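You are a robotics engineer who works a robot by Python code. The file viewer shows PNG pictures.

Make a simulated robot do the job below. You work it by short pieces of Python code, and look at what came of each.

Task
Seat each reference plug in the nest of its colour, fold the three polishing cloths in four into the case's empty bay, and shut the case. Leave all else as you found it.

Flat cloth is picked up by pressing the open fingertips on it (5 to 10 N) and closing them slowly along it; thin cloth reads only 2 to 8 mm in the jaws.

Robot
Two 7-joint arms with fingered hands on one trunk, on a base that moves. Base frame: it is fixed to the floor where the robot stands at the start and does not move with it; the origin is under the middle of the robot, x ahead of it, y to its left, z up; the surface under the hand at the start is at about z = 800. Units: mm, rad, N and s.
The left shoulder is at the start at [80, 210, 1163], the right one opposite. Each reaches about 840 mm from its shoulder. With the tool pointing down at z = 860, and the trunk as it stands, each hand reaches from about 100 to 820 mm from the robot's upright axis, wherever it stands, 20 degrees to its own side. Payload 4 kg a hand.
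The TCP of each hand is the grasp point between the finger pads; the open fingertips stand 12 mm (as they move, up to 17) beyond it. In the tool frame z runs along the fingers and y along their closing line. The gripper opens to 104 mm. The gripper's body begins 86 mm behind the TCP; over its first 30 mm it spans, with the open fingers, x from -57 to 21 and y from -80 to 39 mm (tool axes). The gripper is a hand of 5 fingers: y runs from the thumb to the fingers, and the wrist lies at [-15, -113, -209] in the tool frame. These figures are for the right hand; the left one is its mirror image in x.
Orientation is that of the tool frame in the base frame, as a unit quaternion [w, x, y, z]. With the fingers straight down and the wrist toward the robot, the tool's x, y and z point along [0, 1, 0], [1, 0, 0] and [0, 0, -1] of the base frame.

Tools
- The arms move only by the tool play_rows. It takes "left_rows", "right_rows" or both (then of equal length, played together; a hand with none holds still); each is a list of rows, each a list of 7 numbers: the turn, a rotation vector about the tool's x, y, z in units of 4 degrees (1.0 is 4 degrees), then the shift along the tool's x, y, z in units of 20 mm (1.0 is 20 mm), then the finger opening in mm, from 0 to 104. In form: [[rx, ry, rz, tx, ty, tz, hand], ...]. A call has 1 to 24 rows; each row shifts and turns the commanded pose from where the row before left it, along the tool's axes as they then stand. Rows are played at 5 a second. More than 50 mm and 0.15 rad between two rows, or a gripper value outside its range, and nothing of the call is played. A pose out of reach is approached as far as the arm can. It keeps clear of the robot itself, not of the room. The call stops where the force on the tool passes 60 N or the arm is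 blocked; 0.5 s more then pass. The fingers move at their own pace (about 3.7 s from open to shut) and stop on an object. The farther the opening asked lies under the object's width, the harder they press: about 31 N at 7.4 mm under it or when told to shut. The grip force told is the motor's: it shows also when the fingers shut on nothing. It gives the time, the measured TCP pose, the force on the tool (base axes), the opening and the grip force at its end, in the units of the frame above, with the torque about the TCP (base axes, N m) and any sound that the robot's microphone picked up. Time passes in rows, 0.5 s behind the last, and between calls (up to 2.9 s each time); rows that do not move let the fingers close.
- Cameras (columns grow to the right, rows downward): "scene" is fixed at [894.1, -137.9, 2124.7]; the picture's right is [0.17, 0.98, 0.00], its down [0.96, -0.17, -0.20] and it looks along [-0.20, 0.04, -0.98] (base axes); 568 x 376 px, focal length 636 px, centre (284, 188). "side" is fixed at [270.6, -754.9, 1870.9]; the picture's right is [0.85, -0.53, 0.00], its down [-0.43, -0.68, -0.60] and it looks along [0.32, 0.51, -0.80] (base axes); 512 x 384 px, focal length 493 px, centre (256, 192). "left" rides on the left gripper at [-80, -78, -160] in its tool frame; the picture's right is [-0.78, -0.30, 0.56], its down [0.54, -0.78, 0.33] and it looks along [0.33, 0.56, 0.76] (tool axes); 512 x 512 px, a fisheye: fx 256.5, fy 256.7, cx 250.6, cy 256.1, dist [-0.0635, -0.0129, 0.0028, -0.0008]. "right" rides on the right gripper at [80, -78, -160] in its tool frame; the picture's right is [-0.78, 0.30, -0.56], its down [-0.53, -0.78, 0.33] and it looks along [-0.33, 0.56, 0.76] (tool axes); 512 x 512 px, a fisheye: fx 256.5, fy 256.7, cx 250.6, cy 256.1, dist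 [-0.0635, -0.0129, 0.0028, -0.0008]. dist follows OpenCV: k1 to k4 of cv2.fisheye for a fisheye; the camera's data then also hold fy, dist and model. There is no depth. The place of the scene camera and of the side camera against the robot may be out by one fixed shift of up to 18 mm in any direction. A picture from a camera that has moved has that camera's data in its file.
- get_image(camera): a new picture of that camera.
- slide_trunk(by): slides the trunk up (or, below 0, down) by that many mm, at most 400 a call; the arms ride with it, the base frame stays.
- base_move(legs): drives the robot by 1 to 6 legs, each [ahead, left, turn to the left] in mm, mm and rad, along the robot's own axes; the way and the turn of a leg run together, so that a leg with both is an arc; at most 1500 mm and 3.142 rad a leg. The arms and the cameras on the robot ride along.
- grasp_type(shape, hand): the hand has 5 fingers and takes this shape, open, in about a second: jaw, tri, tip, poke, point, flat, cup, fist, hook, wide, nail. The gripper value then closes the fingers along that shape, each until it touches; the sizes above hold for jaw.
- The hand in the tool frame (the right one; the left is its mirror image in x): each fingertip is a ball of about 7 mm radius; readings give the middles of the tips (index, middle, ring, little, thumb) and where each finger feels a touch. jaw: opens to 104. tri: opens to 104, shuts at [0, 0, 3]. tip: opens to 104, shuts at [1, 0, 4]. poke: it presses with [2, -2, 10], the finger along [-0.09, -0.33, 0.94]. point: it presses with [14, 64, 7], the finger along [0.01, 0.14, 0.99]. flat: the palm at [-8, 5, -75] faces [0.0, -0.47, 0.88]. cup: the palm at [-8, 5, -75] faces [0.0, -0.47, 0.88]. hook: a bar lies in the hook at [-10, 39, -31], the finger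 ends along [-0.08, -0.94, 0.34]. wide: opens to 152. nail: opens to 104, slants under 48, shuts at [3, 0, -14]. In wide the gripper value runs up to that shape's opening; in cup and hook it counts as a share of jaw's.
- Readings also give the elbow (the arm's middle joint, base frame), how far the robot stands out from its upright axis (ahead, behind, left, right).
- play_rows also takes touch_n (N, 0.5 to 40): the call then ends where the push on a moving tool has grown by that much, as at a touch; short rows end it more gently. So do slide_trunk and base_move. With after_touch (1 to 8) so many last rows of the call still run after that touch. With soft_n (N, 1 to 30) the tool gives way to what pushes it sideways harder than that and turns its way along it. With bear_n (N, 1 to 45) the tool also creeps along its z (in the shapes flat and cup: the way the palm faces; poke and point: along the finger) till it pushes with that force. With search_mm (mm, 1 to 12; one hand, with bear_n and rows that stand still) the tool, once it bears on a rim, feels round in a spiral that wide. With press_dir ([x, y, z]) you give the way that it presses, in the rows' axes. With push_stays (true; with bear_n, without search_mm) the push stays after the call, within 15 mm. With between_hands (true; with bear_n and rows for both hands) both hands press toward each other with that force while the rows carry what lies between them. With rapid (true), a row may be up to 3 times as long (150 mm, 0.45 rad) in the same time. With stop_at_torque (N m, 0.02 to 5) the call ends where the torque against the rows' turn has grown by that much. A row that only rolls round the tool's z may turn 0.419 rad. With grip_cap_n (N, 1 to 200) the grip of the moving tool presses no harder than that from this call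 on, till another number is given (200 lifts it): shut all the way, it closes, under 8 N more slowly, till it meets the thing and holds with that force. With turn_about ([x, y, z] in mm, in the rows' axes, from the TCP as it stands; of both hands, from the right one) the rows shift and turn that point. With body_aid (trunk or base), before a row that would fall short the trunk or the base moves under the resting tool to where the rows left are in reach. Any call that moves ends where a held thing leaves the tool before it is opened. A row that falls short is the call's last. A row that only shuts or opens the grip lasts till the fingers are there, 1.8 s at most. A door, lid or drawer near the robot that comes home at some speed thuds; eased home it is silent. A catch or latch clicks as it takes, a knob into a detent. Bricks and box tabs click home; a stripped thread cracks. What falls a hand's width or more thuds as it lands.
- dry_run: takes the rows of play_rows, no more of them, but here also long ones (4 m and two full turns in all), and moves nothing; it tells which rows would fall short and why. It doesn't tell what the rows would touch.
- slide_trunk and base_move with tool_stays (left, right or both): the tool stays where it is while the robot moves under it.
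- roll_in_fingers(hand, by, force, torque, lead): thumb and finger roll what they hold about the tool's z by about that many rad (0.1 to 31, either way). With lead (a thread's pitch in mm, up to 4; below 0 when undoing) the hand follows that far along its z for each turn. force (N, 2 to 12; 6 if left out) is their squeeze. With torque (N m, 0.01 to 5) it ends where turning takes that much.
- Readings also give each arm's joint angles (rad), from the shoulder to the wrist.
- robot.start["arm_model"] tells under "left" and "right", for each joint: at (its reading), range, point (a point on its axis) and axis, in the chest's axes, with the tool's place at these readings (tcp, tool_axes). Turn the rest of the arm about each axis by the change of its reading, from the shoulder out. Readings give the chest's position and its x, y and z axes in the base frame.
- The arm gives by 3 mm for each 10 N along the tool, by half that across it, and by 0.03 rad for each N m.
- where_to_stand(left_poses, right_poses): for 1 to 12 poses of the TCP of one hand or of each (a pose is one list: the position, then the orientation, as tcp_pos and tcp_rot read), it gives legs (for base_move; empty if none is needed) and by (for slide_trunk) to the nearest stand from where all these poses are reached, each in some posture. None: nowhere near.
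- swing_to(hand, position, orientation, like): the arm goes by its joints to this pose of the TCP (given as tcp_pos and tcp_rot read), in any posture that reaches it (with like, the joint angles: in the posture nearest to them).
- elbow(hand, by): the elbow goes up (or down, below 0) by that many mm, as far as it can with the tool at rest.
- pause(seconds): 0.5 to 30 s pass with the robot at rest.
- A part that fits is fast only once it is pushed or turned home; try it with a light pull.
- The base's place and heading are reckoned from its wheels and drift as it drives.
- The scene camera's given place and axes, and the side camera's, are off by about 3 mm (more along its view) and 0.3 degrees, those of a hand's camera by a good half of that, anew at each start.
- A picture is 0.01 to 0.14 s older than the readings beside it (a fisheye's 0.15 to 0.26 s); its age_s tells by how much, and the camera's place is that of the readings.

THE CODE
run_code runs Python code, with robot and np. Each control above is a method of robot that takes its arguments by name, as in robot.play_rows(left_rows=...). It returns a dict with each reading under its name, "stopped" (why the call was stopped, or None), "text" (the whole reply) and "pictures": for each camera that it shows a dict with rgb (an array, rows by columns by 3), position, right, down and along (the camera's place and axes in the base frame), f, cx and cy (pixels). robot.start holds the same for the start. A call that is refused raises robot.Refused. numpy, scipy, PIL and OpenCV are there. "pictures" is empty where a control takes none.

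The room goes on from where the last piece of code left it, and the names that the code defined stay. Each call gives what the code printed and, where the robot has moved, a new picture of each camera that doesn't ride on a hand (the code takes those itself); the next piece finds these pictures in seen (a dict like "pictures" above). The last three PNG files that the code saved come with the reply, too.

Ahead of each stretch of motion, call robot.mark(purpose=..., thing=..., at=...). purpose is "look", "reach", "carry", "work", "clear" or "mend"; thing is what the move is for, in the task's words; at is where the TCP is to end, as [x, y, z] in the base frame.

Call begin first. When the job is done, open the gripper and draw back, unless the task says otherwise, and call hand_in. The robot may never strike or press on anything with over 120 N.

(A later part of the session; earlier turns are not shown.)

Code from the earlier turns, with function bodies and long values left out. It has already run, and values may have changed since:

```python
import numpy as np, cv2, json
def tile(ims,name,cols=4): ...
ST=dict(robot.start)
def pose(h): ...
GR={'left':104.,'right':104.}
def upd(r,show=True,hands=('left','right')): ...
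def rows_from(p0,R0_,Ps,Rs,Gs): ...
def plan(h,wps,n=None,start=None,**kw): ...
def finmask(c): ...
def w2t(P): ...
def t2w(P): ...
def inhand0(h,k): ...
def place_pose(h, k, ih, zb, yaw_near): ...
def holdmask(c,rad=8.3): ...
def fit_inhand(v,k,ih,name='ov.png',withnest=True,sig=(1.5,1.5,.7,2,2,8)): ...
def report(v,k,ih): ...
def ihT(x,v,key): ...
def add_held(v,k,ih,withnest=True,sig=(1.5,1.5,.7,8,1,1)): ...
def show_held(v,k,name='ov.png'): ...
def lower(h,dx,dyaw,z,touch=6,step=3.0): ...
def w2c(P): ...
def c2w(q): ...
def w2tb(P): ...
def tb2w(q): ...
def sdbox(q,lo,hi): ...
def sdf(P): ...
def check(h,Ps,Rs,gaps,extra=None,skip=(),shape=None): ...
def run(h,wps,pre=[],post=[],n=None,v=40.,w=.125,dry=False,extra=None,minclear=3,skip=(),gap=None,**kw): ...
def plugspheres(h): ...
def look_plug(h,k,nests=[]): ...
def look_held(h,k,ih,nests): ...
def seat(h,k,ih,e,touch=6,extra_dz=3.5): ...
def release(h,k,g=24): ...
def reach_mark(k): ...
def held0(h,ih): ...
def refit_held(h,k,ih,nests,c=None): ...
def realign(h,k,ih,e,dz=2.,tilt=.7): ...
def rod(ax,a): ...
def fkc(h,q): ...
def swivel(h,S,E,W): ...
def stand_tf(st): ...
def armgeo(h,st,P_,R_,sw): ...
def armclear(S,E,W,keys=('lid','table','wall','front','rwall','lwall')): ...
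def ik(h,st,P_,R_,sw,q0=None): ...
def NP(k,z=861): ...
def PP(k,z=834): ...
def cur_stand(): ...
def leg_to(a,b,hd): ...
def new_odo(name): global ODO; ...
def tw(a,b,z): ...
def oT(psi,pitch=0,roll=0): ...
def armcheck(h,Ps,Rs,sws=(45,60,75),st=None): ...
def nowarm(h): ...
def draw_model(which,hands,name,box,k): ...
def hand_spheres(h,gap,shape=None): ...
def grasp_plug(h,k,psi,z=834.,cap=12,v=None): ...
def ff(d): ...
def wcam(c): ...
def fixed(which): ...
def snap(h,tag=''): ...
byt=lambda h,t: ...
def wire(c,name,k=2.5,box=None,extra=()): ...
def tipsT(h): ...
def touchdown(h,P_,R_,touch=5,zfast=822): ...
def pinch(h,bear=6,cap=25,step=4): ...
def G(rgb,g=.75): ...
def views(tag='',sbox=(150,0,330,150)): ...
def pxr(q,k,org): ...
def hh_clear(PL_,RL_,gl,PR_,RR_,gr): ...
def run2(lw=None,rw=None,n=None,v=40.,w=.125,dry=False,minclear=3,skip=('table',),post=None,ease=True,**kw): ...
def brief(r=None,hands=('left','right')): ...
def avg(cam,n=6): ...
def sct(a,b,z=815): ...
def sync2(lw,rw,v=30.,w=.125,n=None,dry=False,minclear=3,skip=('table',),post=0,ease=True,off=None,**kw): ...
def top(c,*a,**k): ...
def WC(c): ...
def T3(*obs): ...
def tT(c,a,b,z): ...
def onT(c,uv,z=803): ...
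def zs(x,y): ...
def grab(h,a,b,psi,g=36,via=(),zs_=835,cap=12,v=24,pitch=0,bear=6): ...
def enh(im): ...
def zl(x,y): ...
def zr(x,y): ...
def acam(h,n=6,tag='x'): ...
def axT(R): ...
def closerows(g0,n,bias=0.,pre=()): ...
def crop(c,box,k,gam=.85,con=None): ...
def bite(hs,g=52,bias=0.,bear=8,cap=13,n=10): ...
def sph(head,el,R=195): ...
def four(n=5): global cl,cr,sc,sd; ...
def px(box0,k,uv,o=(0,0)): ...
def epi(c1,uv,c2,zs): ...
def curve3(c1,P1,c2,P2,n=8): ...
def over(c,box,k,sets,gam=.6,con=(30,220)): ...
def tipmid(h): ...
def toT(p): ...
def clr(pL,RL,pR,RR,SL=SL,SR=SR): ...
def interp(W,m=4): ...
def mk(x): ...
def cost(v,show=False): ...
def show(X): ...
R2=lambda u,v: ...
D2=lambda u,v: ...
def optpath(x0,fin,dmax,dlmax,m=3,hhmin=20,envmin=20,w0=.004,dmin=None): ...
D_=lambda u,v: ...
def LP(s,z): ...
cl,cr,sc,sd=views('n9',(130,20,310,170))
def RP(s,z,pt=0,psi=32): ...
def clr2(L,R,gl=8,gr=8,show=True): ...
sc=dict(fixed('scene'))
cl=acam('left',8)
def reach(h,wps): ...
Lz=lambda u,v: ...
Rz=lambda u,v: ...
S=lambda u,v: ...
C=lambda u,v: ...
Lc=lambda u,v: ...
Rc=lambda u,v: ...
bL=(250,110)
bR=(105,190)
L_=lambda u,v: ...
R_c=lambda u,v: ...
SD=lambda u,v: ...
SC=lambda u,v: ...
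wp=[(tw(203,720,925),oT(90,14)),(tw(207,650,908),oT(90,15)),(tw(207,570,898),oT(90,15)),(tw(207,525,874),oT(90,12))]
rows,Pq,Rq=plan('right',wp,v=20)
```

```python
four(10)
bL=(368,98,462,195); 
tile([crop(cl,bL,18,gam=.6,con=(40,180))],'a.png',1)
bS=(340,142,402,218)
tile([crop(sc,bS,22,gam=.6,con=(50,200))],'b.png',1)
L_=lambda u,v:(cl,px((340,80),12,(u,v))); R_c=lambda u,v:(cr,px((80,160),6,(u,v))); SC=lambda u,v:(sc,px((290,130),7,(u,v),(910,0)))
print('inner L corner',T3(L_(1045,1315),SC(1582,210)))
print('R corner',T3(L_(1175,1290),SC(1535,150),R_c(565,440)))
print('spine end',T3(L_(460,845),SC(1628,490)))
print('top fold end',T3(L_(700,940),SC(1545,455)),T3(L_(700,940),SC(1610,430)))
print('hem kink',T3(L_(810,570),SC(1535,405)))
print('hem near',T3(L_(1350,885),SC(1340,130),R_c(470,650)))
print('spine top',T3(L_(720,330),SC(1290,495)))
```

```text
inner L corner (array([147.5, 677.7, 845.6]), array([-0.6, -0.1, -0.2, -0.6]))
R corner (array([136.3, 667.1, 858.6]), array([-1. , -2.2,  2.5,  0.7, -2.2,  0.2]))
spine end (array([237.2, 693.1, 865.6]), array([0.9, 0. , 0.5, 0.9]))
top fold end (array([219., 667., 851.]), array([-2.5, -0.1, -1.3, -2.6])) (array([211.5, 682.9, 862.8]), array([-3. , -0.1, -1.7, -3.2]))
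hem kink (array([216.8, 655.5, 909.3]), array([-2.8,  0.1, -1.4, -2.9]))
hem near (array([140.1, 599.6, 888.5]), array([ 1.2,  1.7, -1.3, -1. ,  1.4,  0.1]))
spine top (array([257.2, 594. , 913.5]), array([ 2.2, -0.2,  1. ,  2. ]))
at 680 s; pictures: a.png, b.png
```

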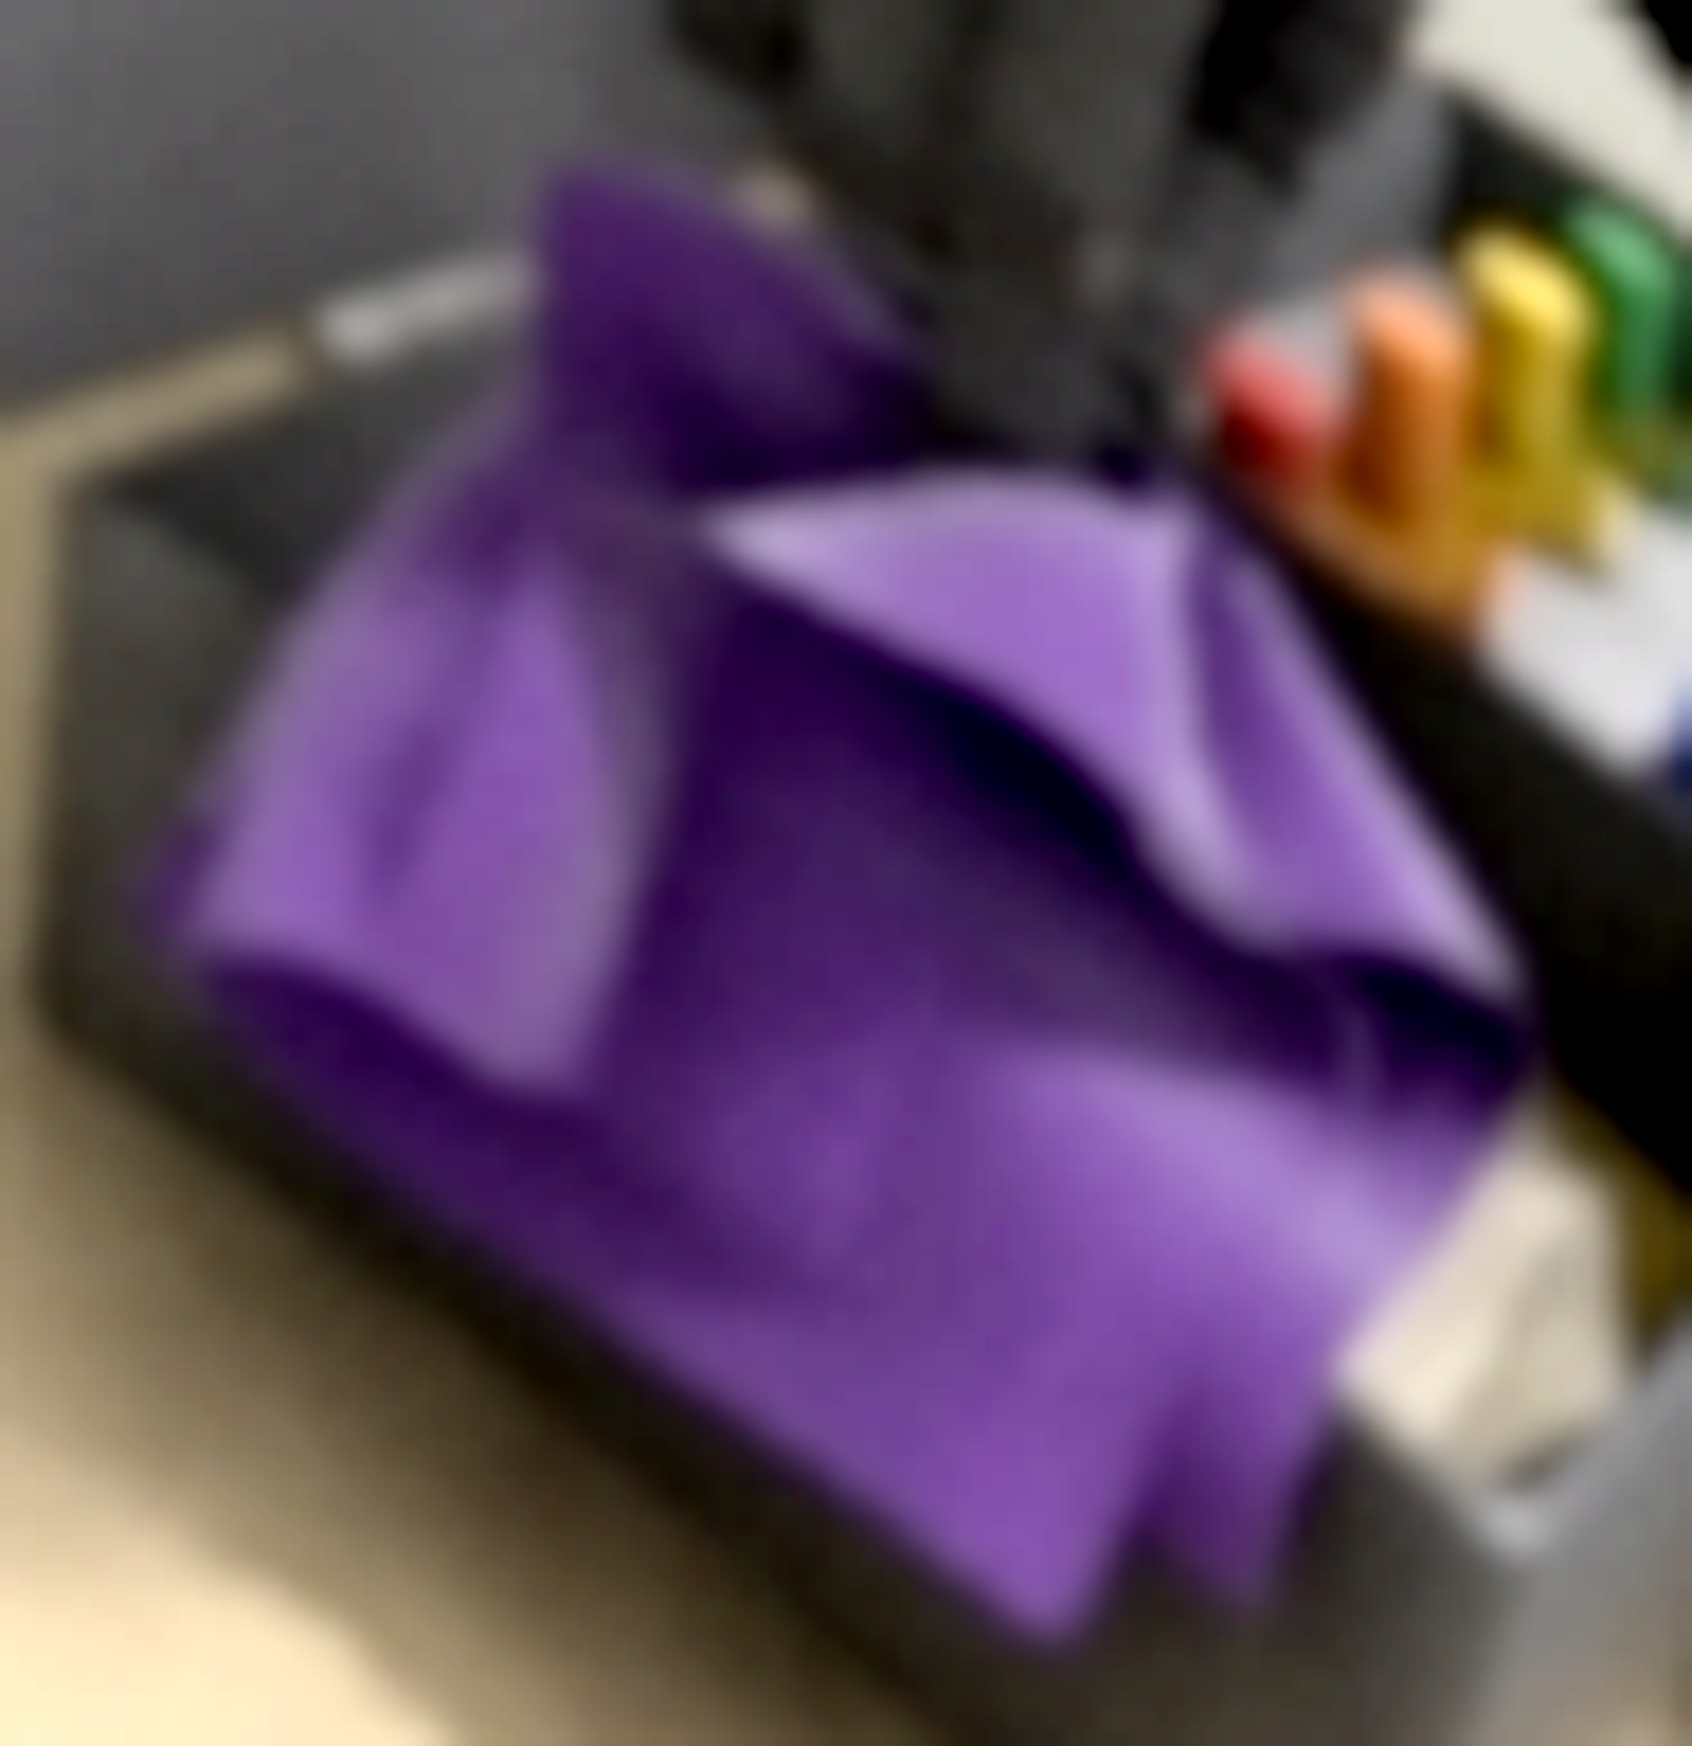

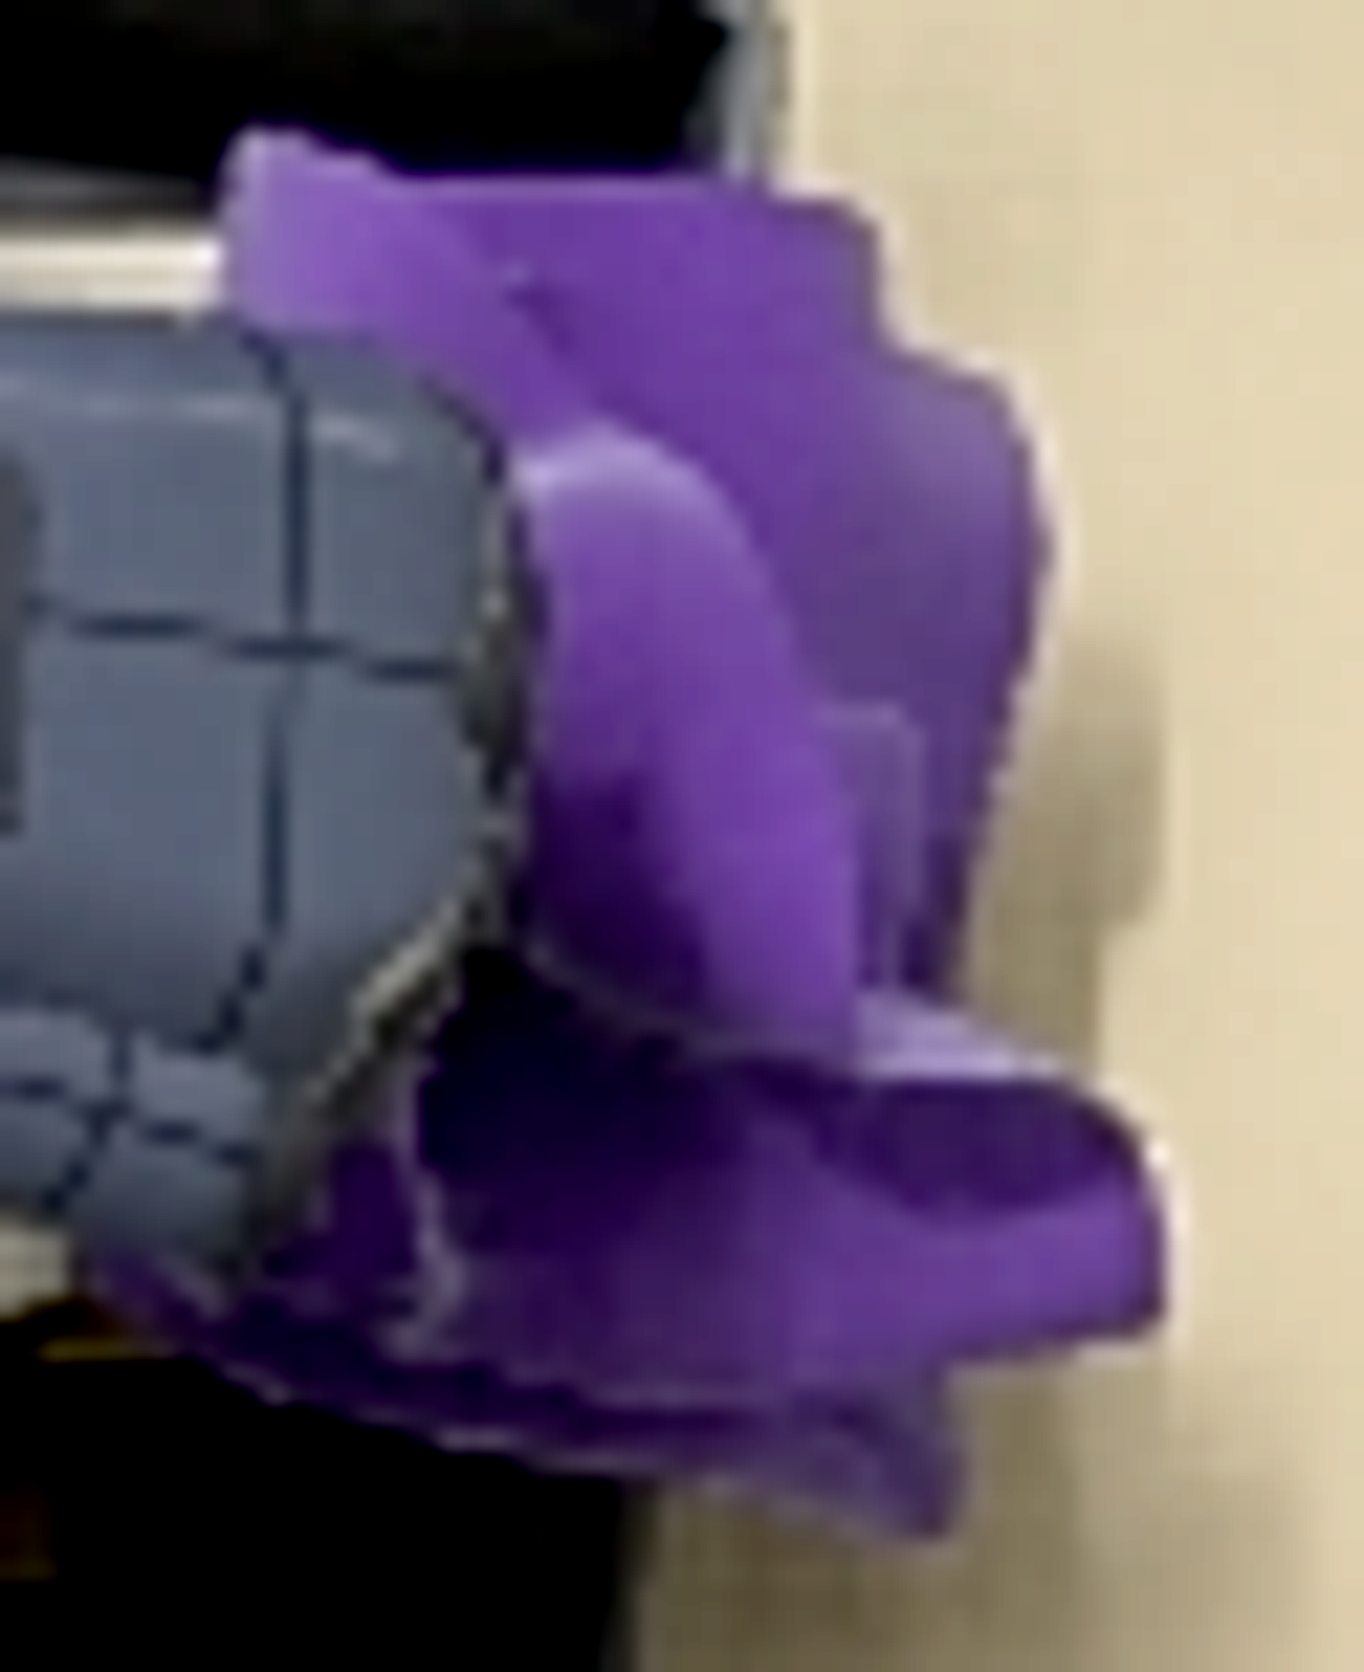

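```python
r=run2(rw=[(tw(206,560,896),oT(90,15)),(tw(206,530,883),oT(90,14)),(tw(206,520,872),oT(90,13))],v=12)
print(np.linalg.norm(np.array(ST['right_fingertips'][0])-ST['right_fingertips'][4]),ST['right_joint angles'])
four(8)
tile([crop(cl,(375,90,475,195),16,gam=.6,con=(40,200))],'a.png',1)
tile([crop(cr,(110,170,330,420),7,gam=.6,con=(30,200))],'b.png',1)
tile([crop(sd,(180,130,260,210),11,gam=.7),crop(sc,(285,135,385,235),9,gam=.7)],'c.png',2)
```

```text
right clear {'div': (14.2, 9, (0, -20, -12))} arm {-5: (60.0, 'table', 0), 10: (62.0, 'lid', 8)} Dmax 463
10 rows; hands apart (334, 0, (-3, 32, 4), (3, 24, -28)) ['every row is in reach']
t 682.0 stopped None []
   right T [206.5 520.1 872.2] psi 90.0 F [-1.4, 0.9, 1.0] gap 7.2 grip 12.7 sw 22 tips [[2.3, 8.1, 3.4], [1.4, -6.9, 2.1]]
15.083103128998356 [0.827, 0.735, -0.569, 1.286, 1.335, -1.963, -1.452]
at 682 s; pictures: scene, side, a.png, b.png, c.png
```

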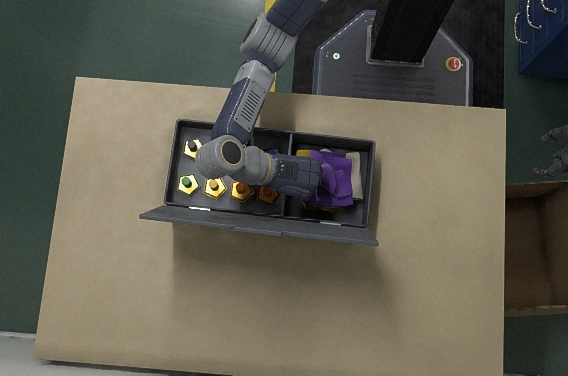

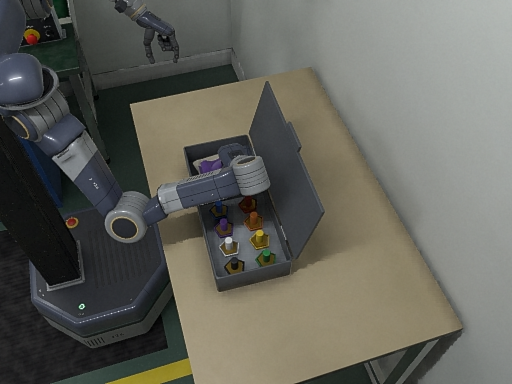

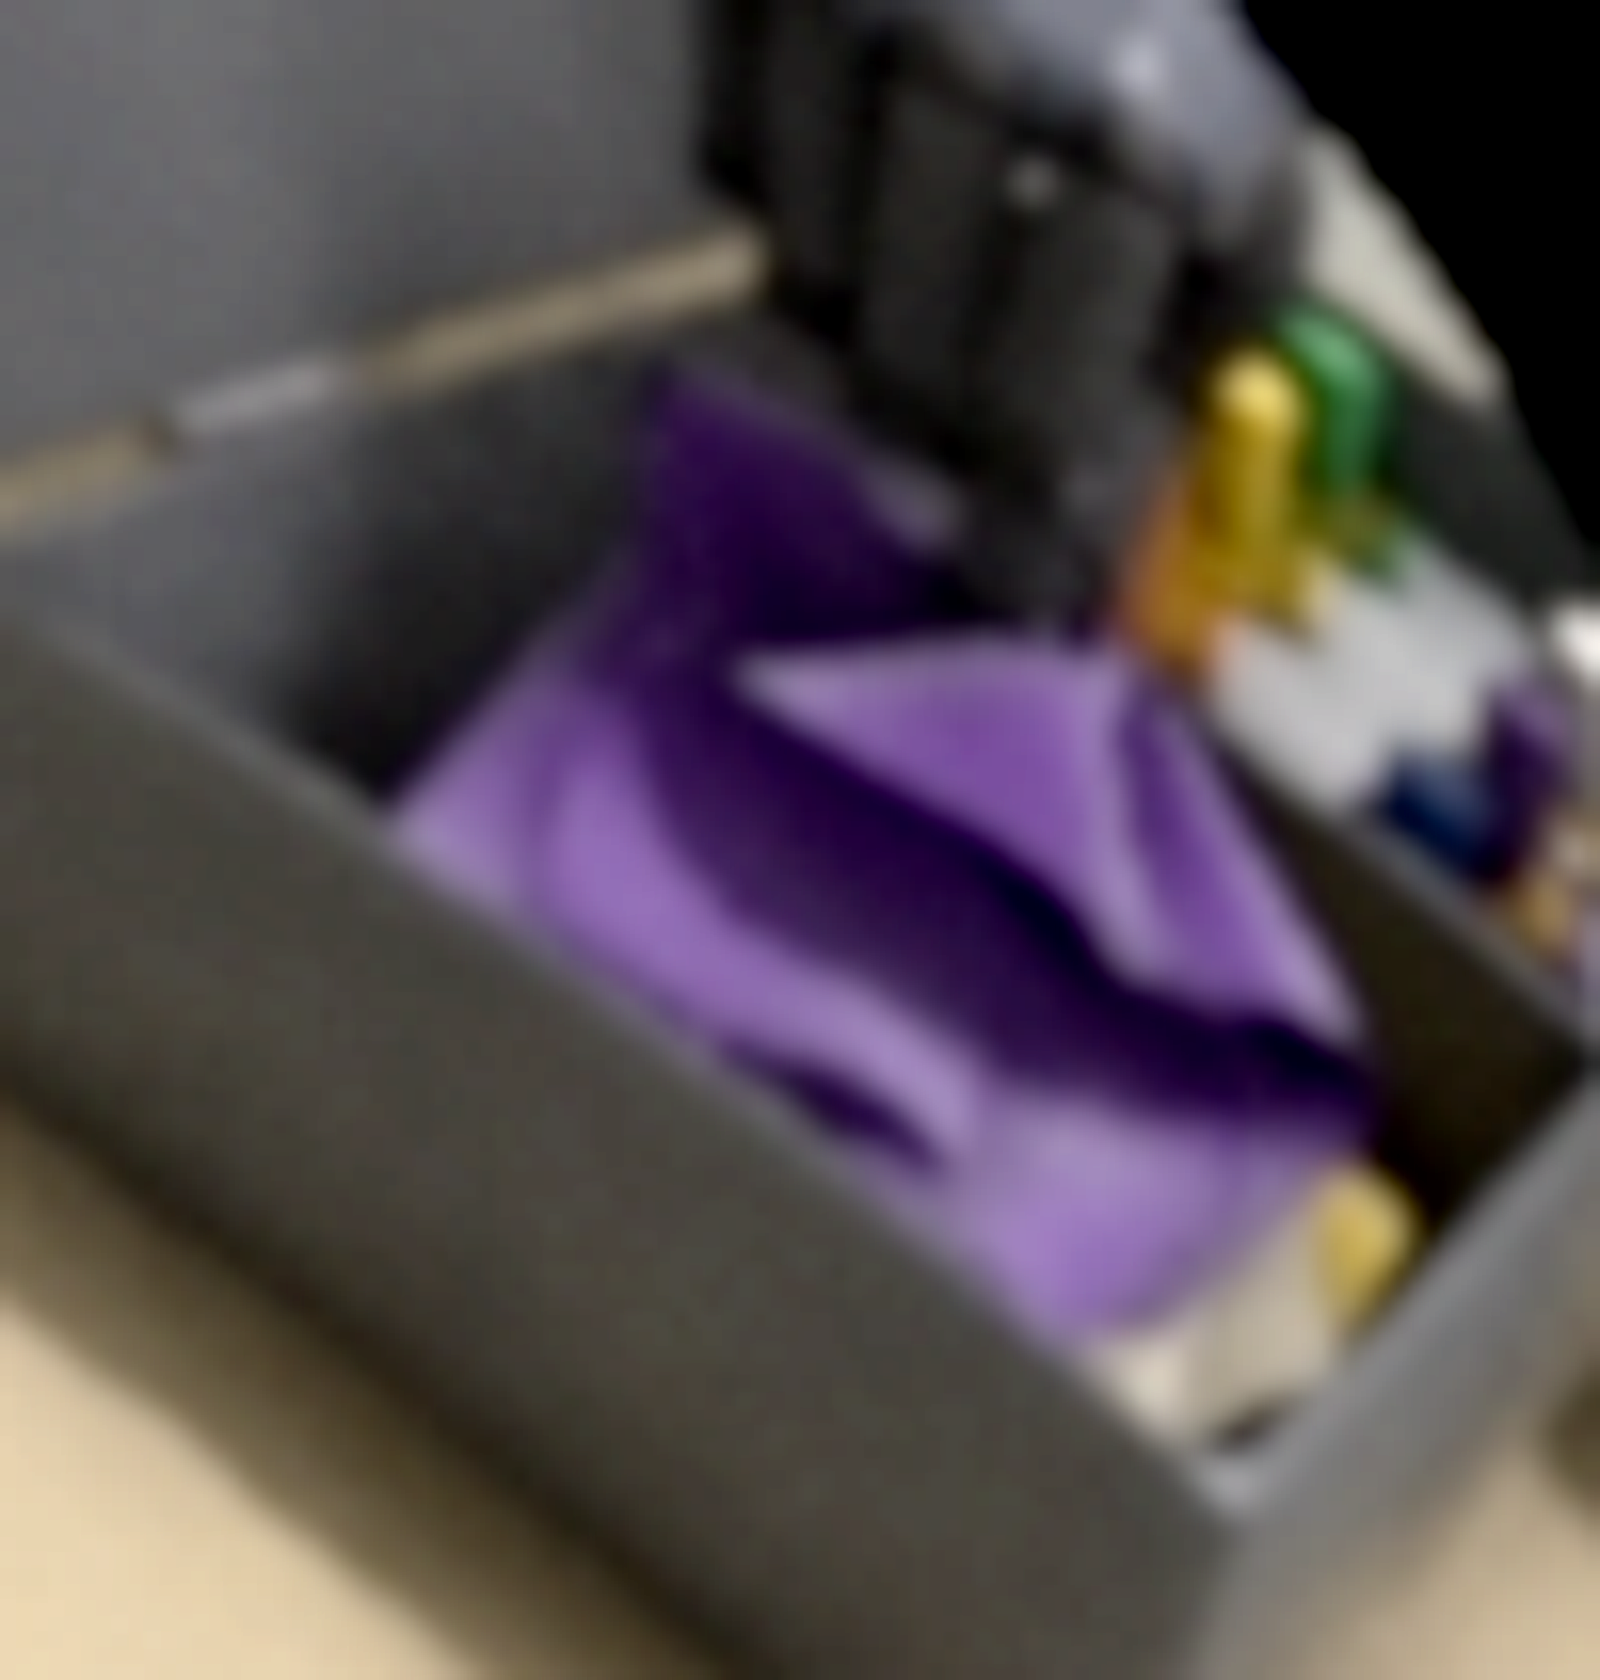

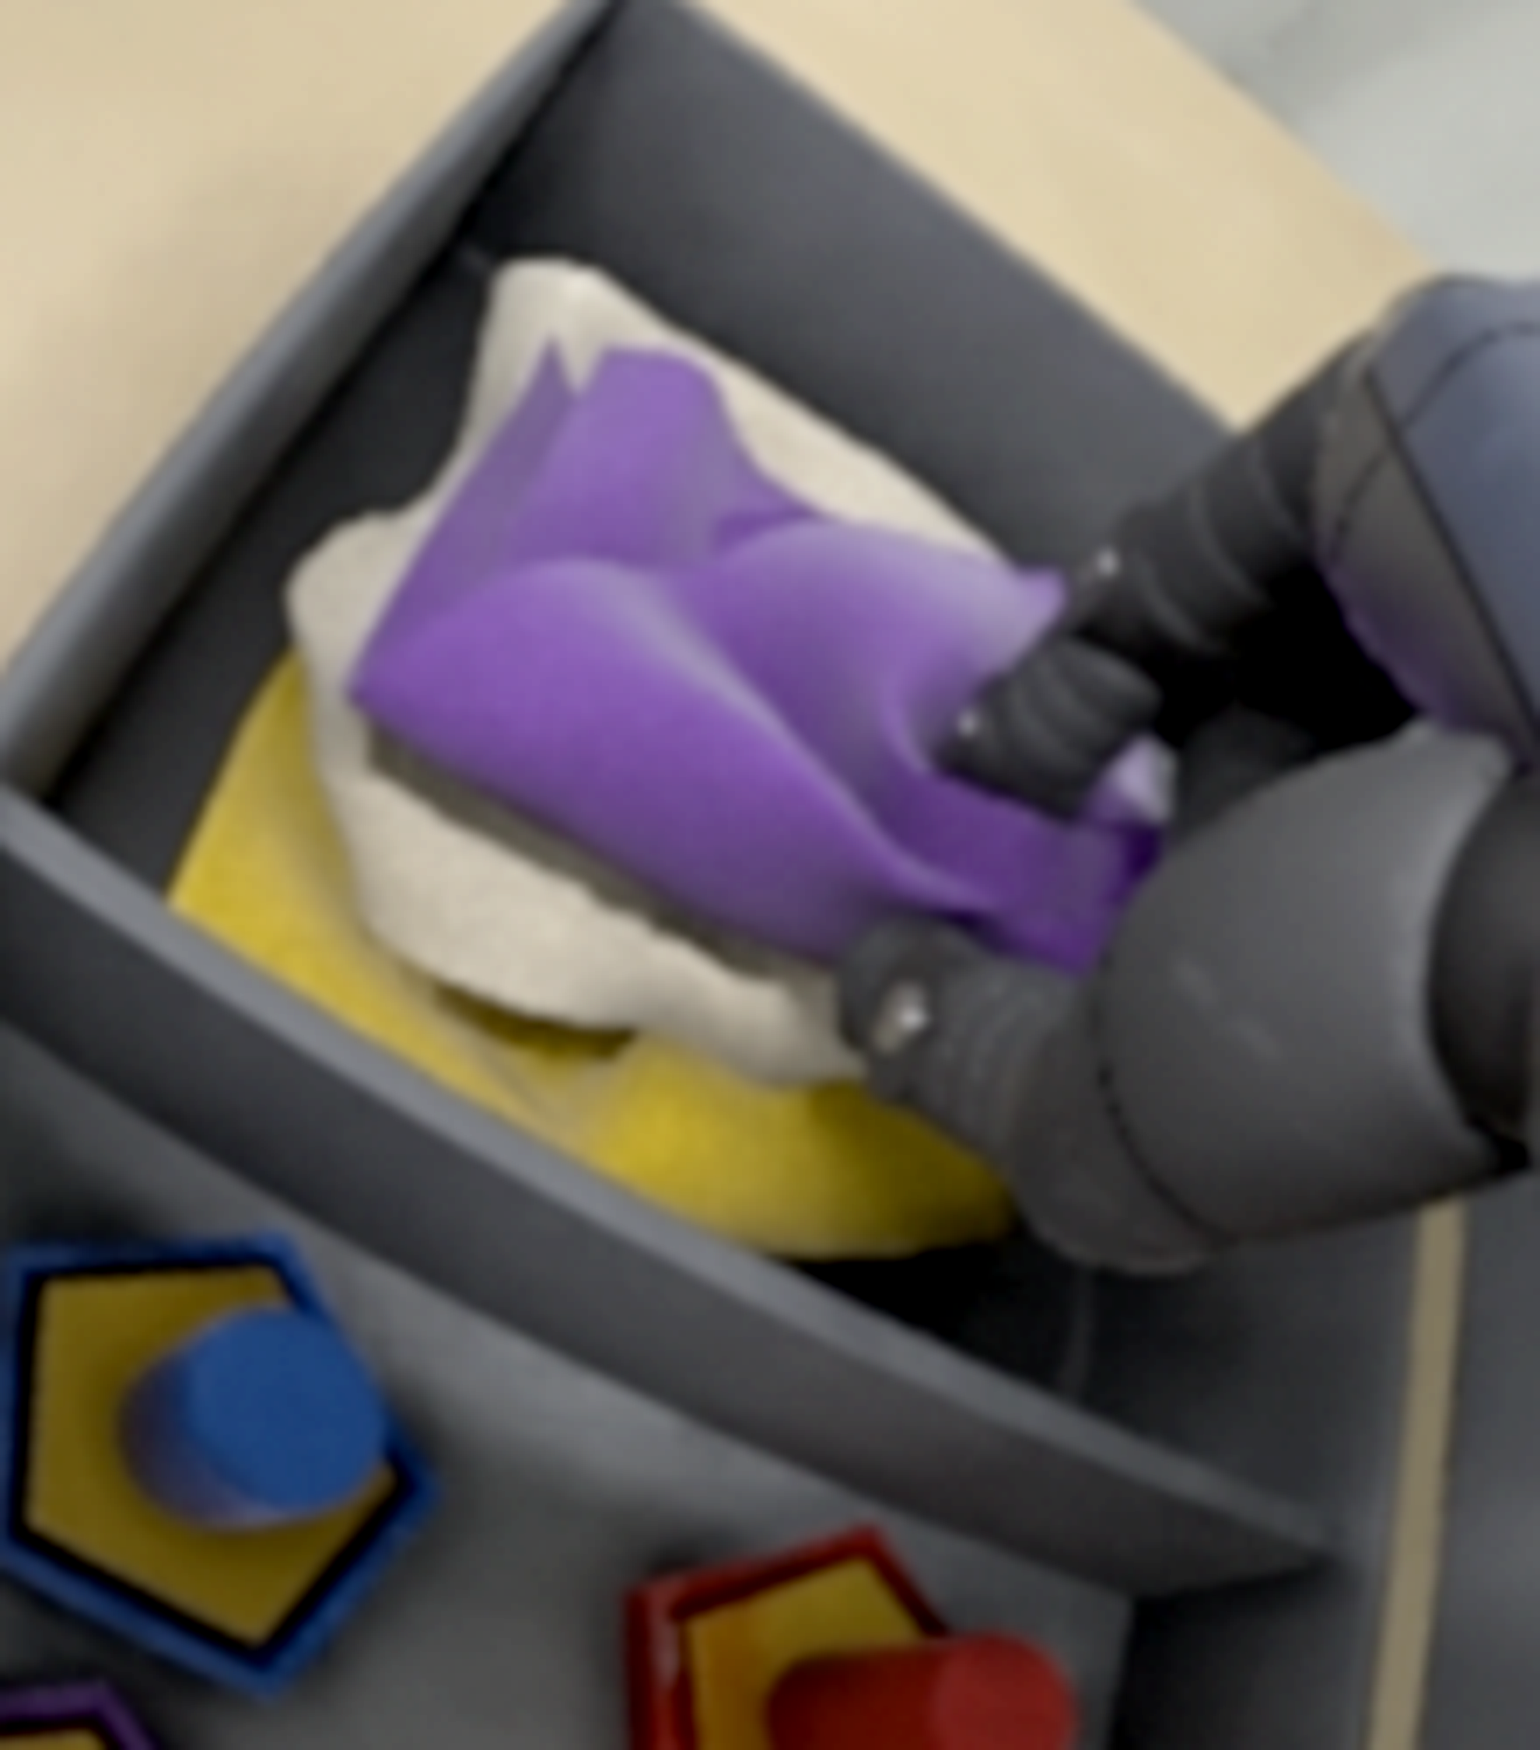

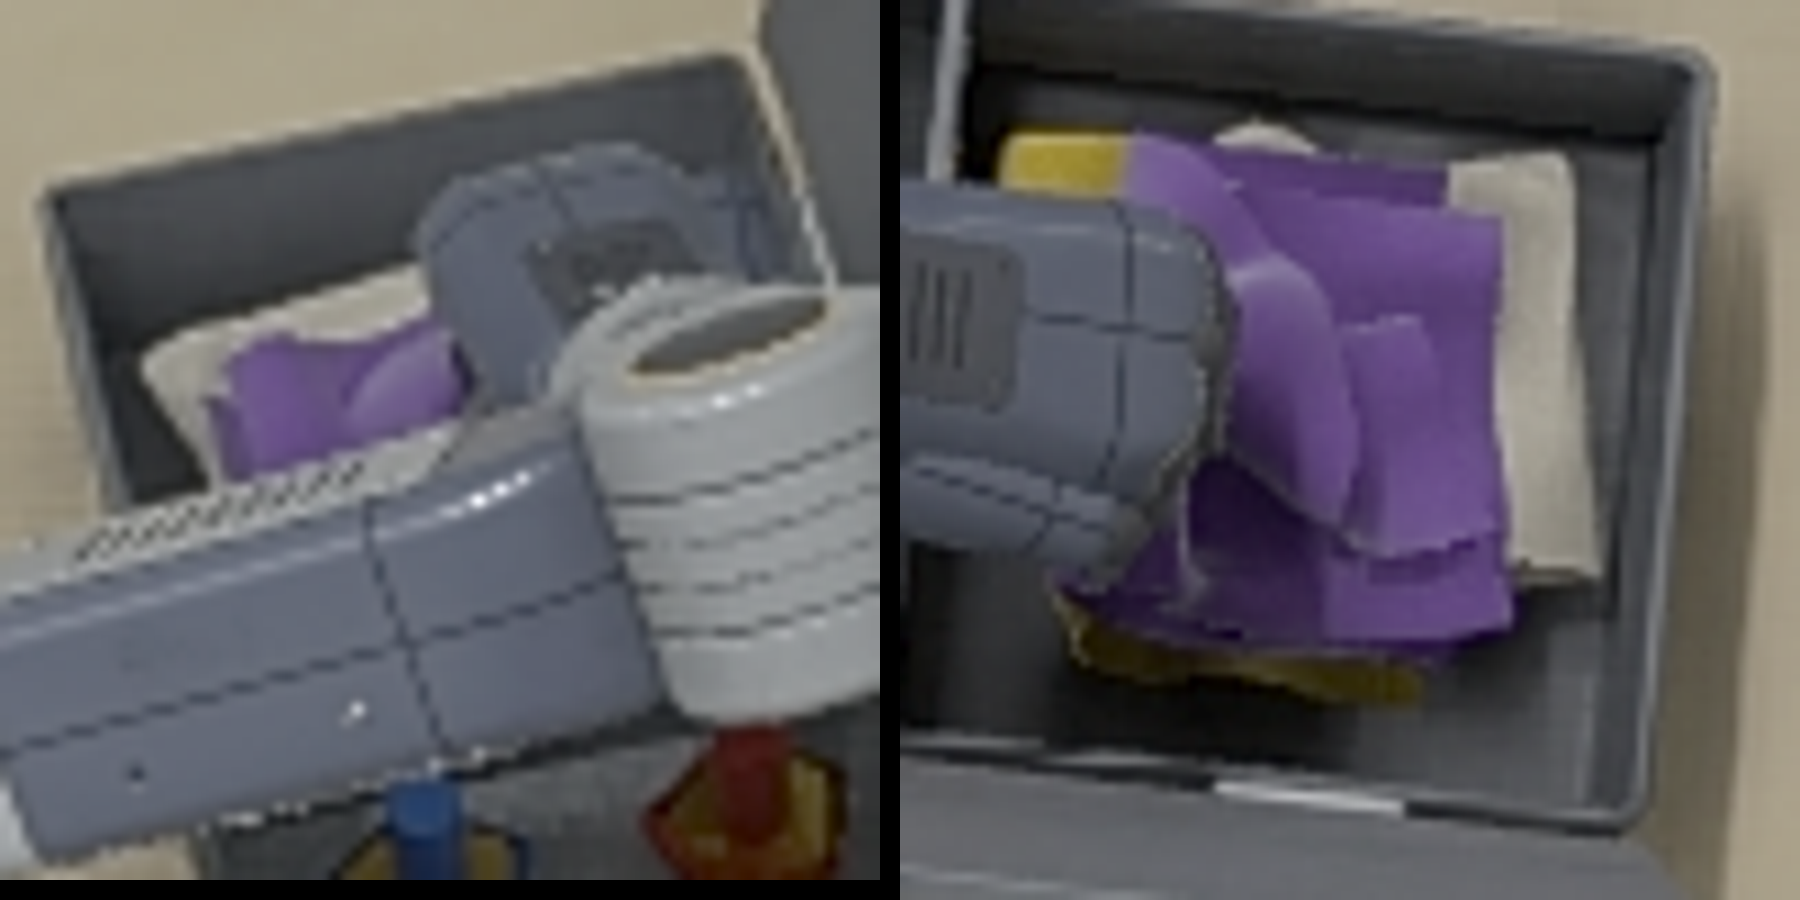

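```python
robot.mark(purpose='clear',thing='purple polishing cloth',at=[float(x) for x in tw(204,512,935)])
p0,R0=pose('right')
Ps=[tw(206.5,519,869),tw(206.5,519,868),tw(206.5,519,868),tw(206.5,519,868),tw(206.5,519,870),tw(206,518,878),tw(206,516,892),tw(205,514,910),tw(204,512,927),tw(204,512,935)]
Rs=[oT(90,x) for x in(13,13,13,13,13,13,12,11,10,10)]
gs=[14,20,26,32,34,34,34,34,34,34]
rows=rows_from(p0,R0,Ps,Rs,gs)
print(check('right',Ps,Rs,gs,skip=('table',)),robot.dry_run(right_rows=rows)['text'].split('\n')[0])
r=robot.play_rows(right_rows=rows); GR['right']=34; upd(r,False); brief(r,['right'])
four(8)
tile([crop(cl,(375,90,475,195),16,gam=.6,con=(40,200))],'a.png',1)
tile([crop(cr,(110,200,330,440),7,gam=.6,con=(30,200))],'b.png',1)
tile([crop(sd,(180,130,260,210),11,gam=.7),crop(sc,(285,135,385,235),9,gam=.7)],'c.png',2)
```

```text
{'div': (-2.2, 3, (0, -35, -12))} every row is in reach
t 685.2 stopped None []
   right T [203.8 512.3 934.8] psi 90.0 F [-1.5, -0.7, 0.0] gap 33.8 grip 0.0 sw 41 tips [[0.2, 23.6, 4.0], [-0.2, -23.7, 2.8]]
at 685 s; pictures: scene, side, a.png, b.png, c.png
```

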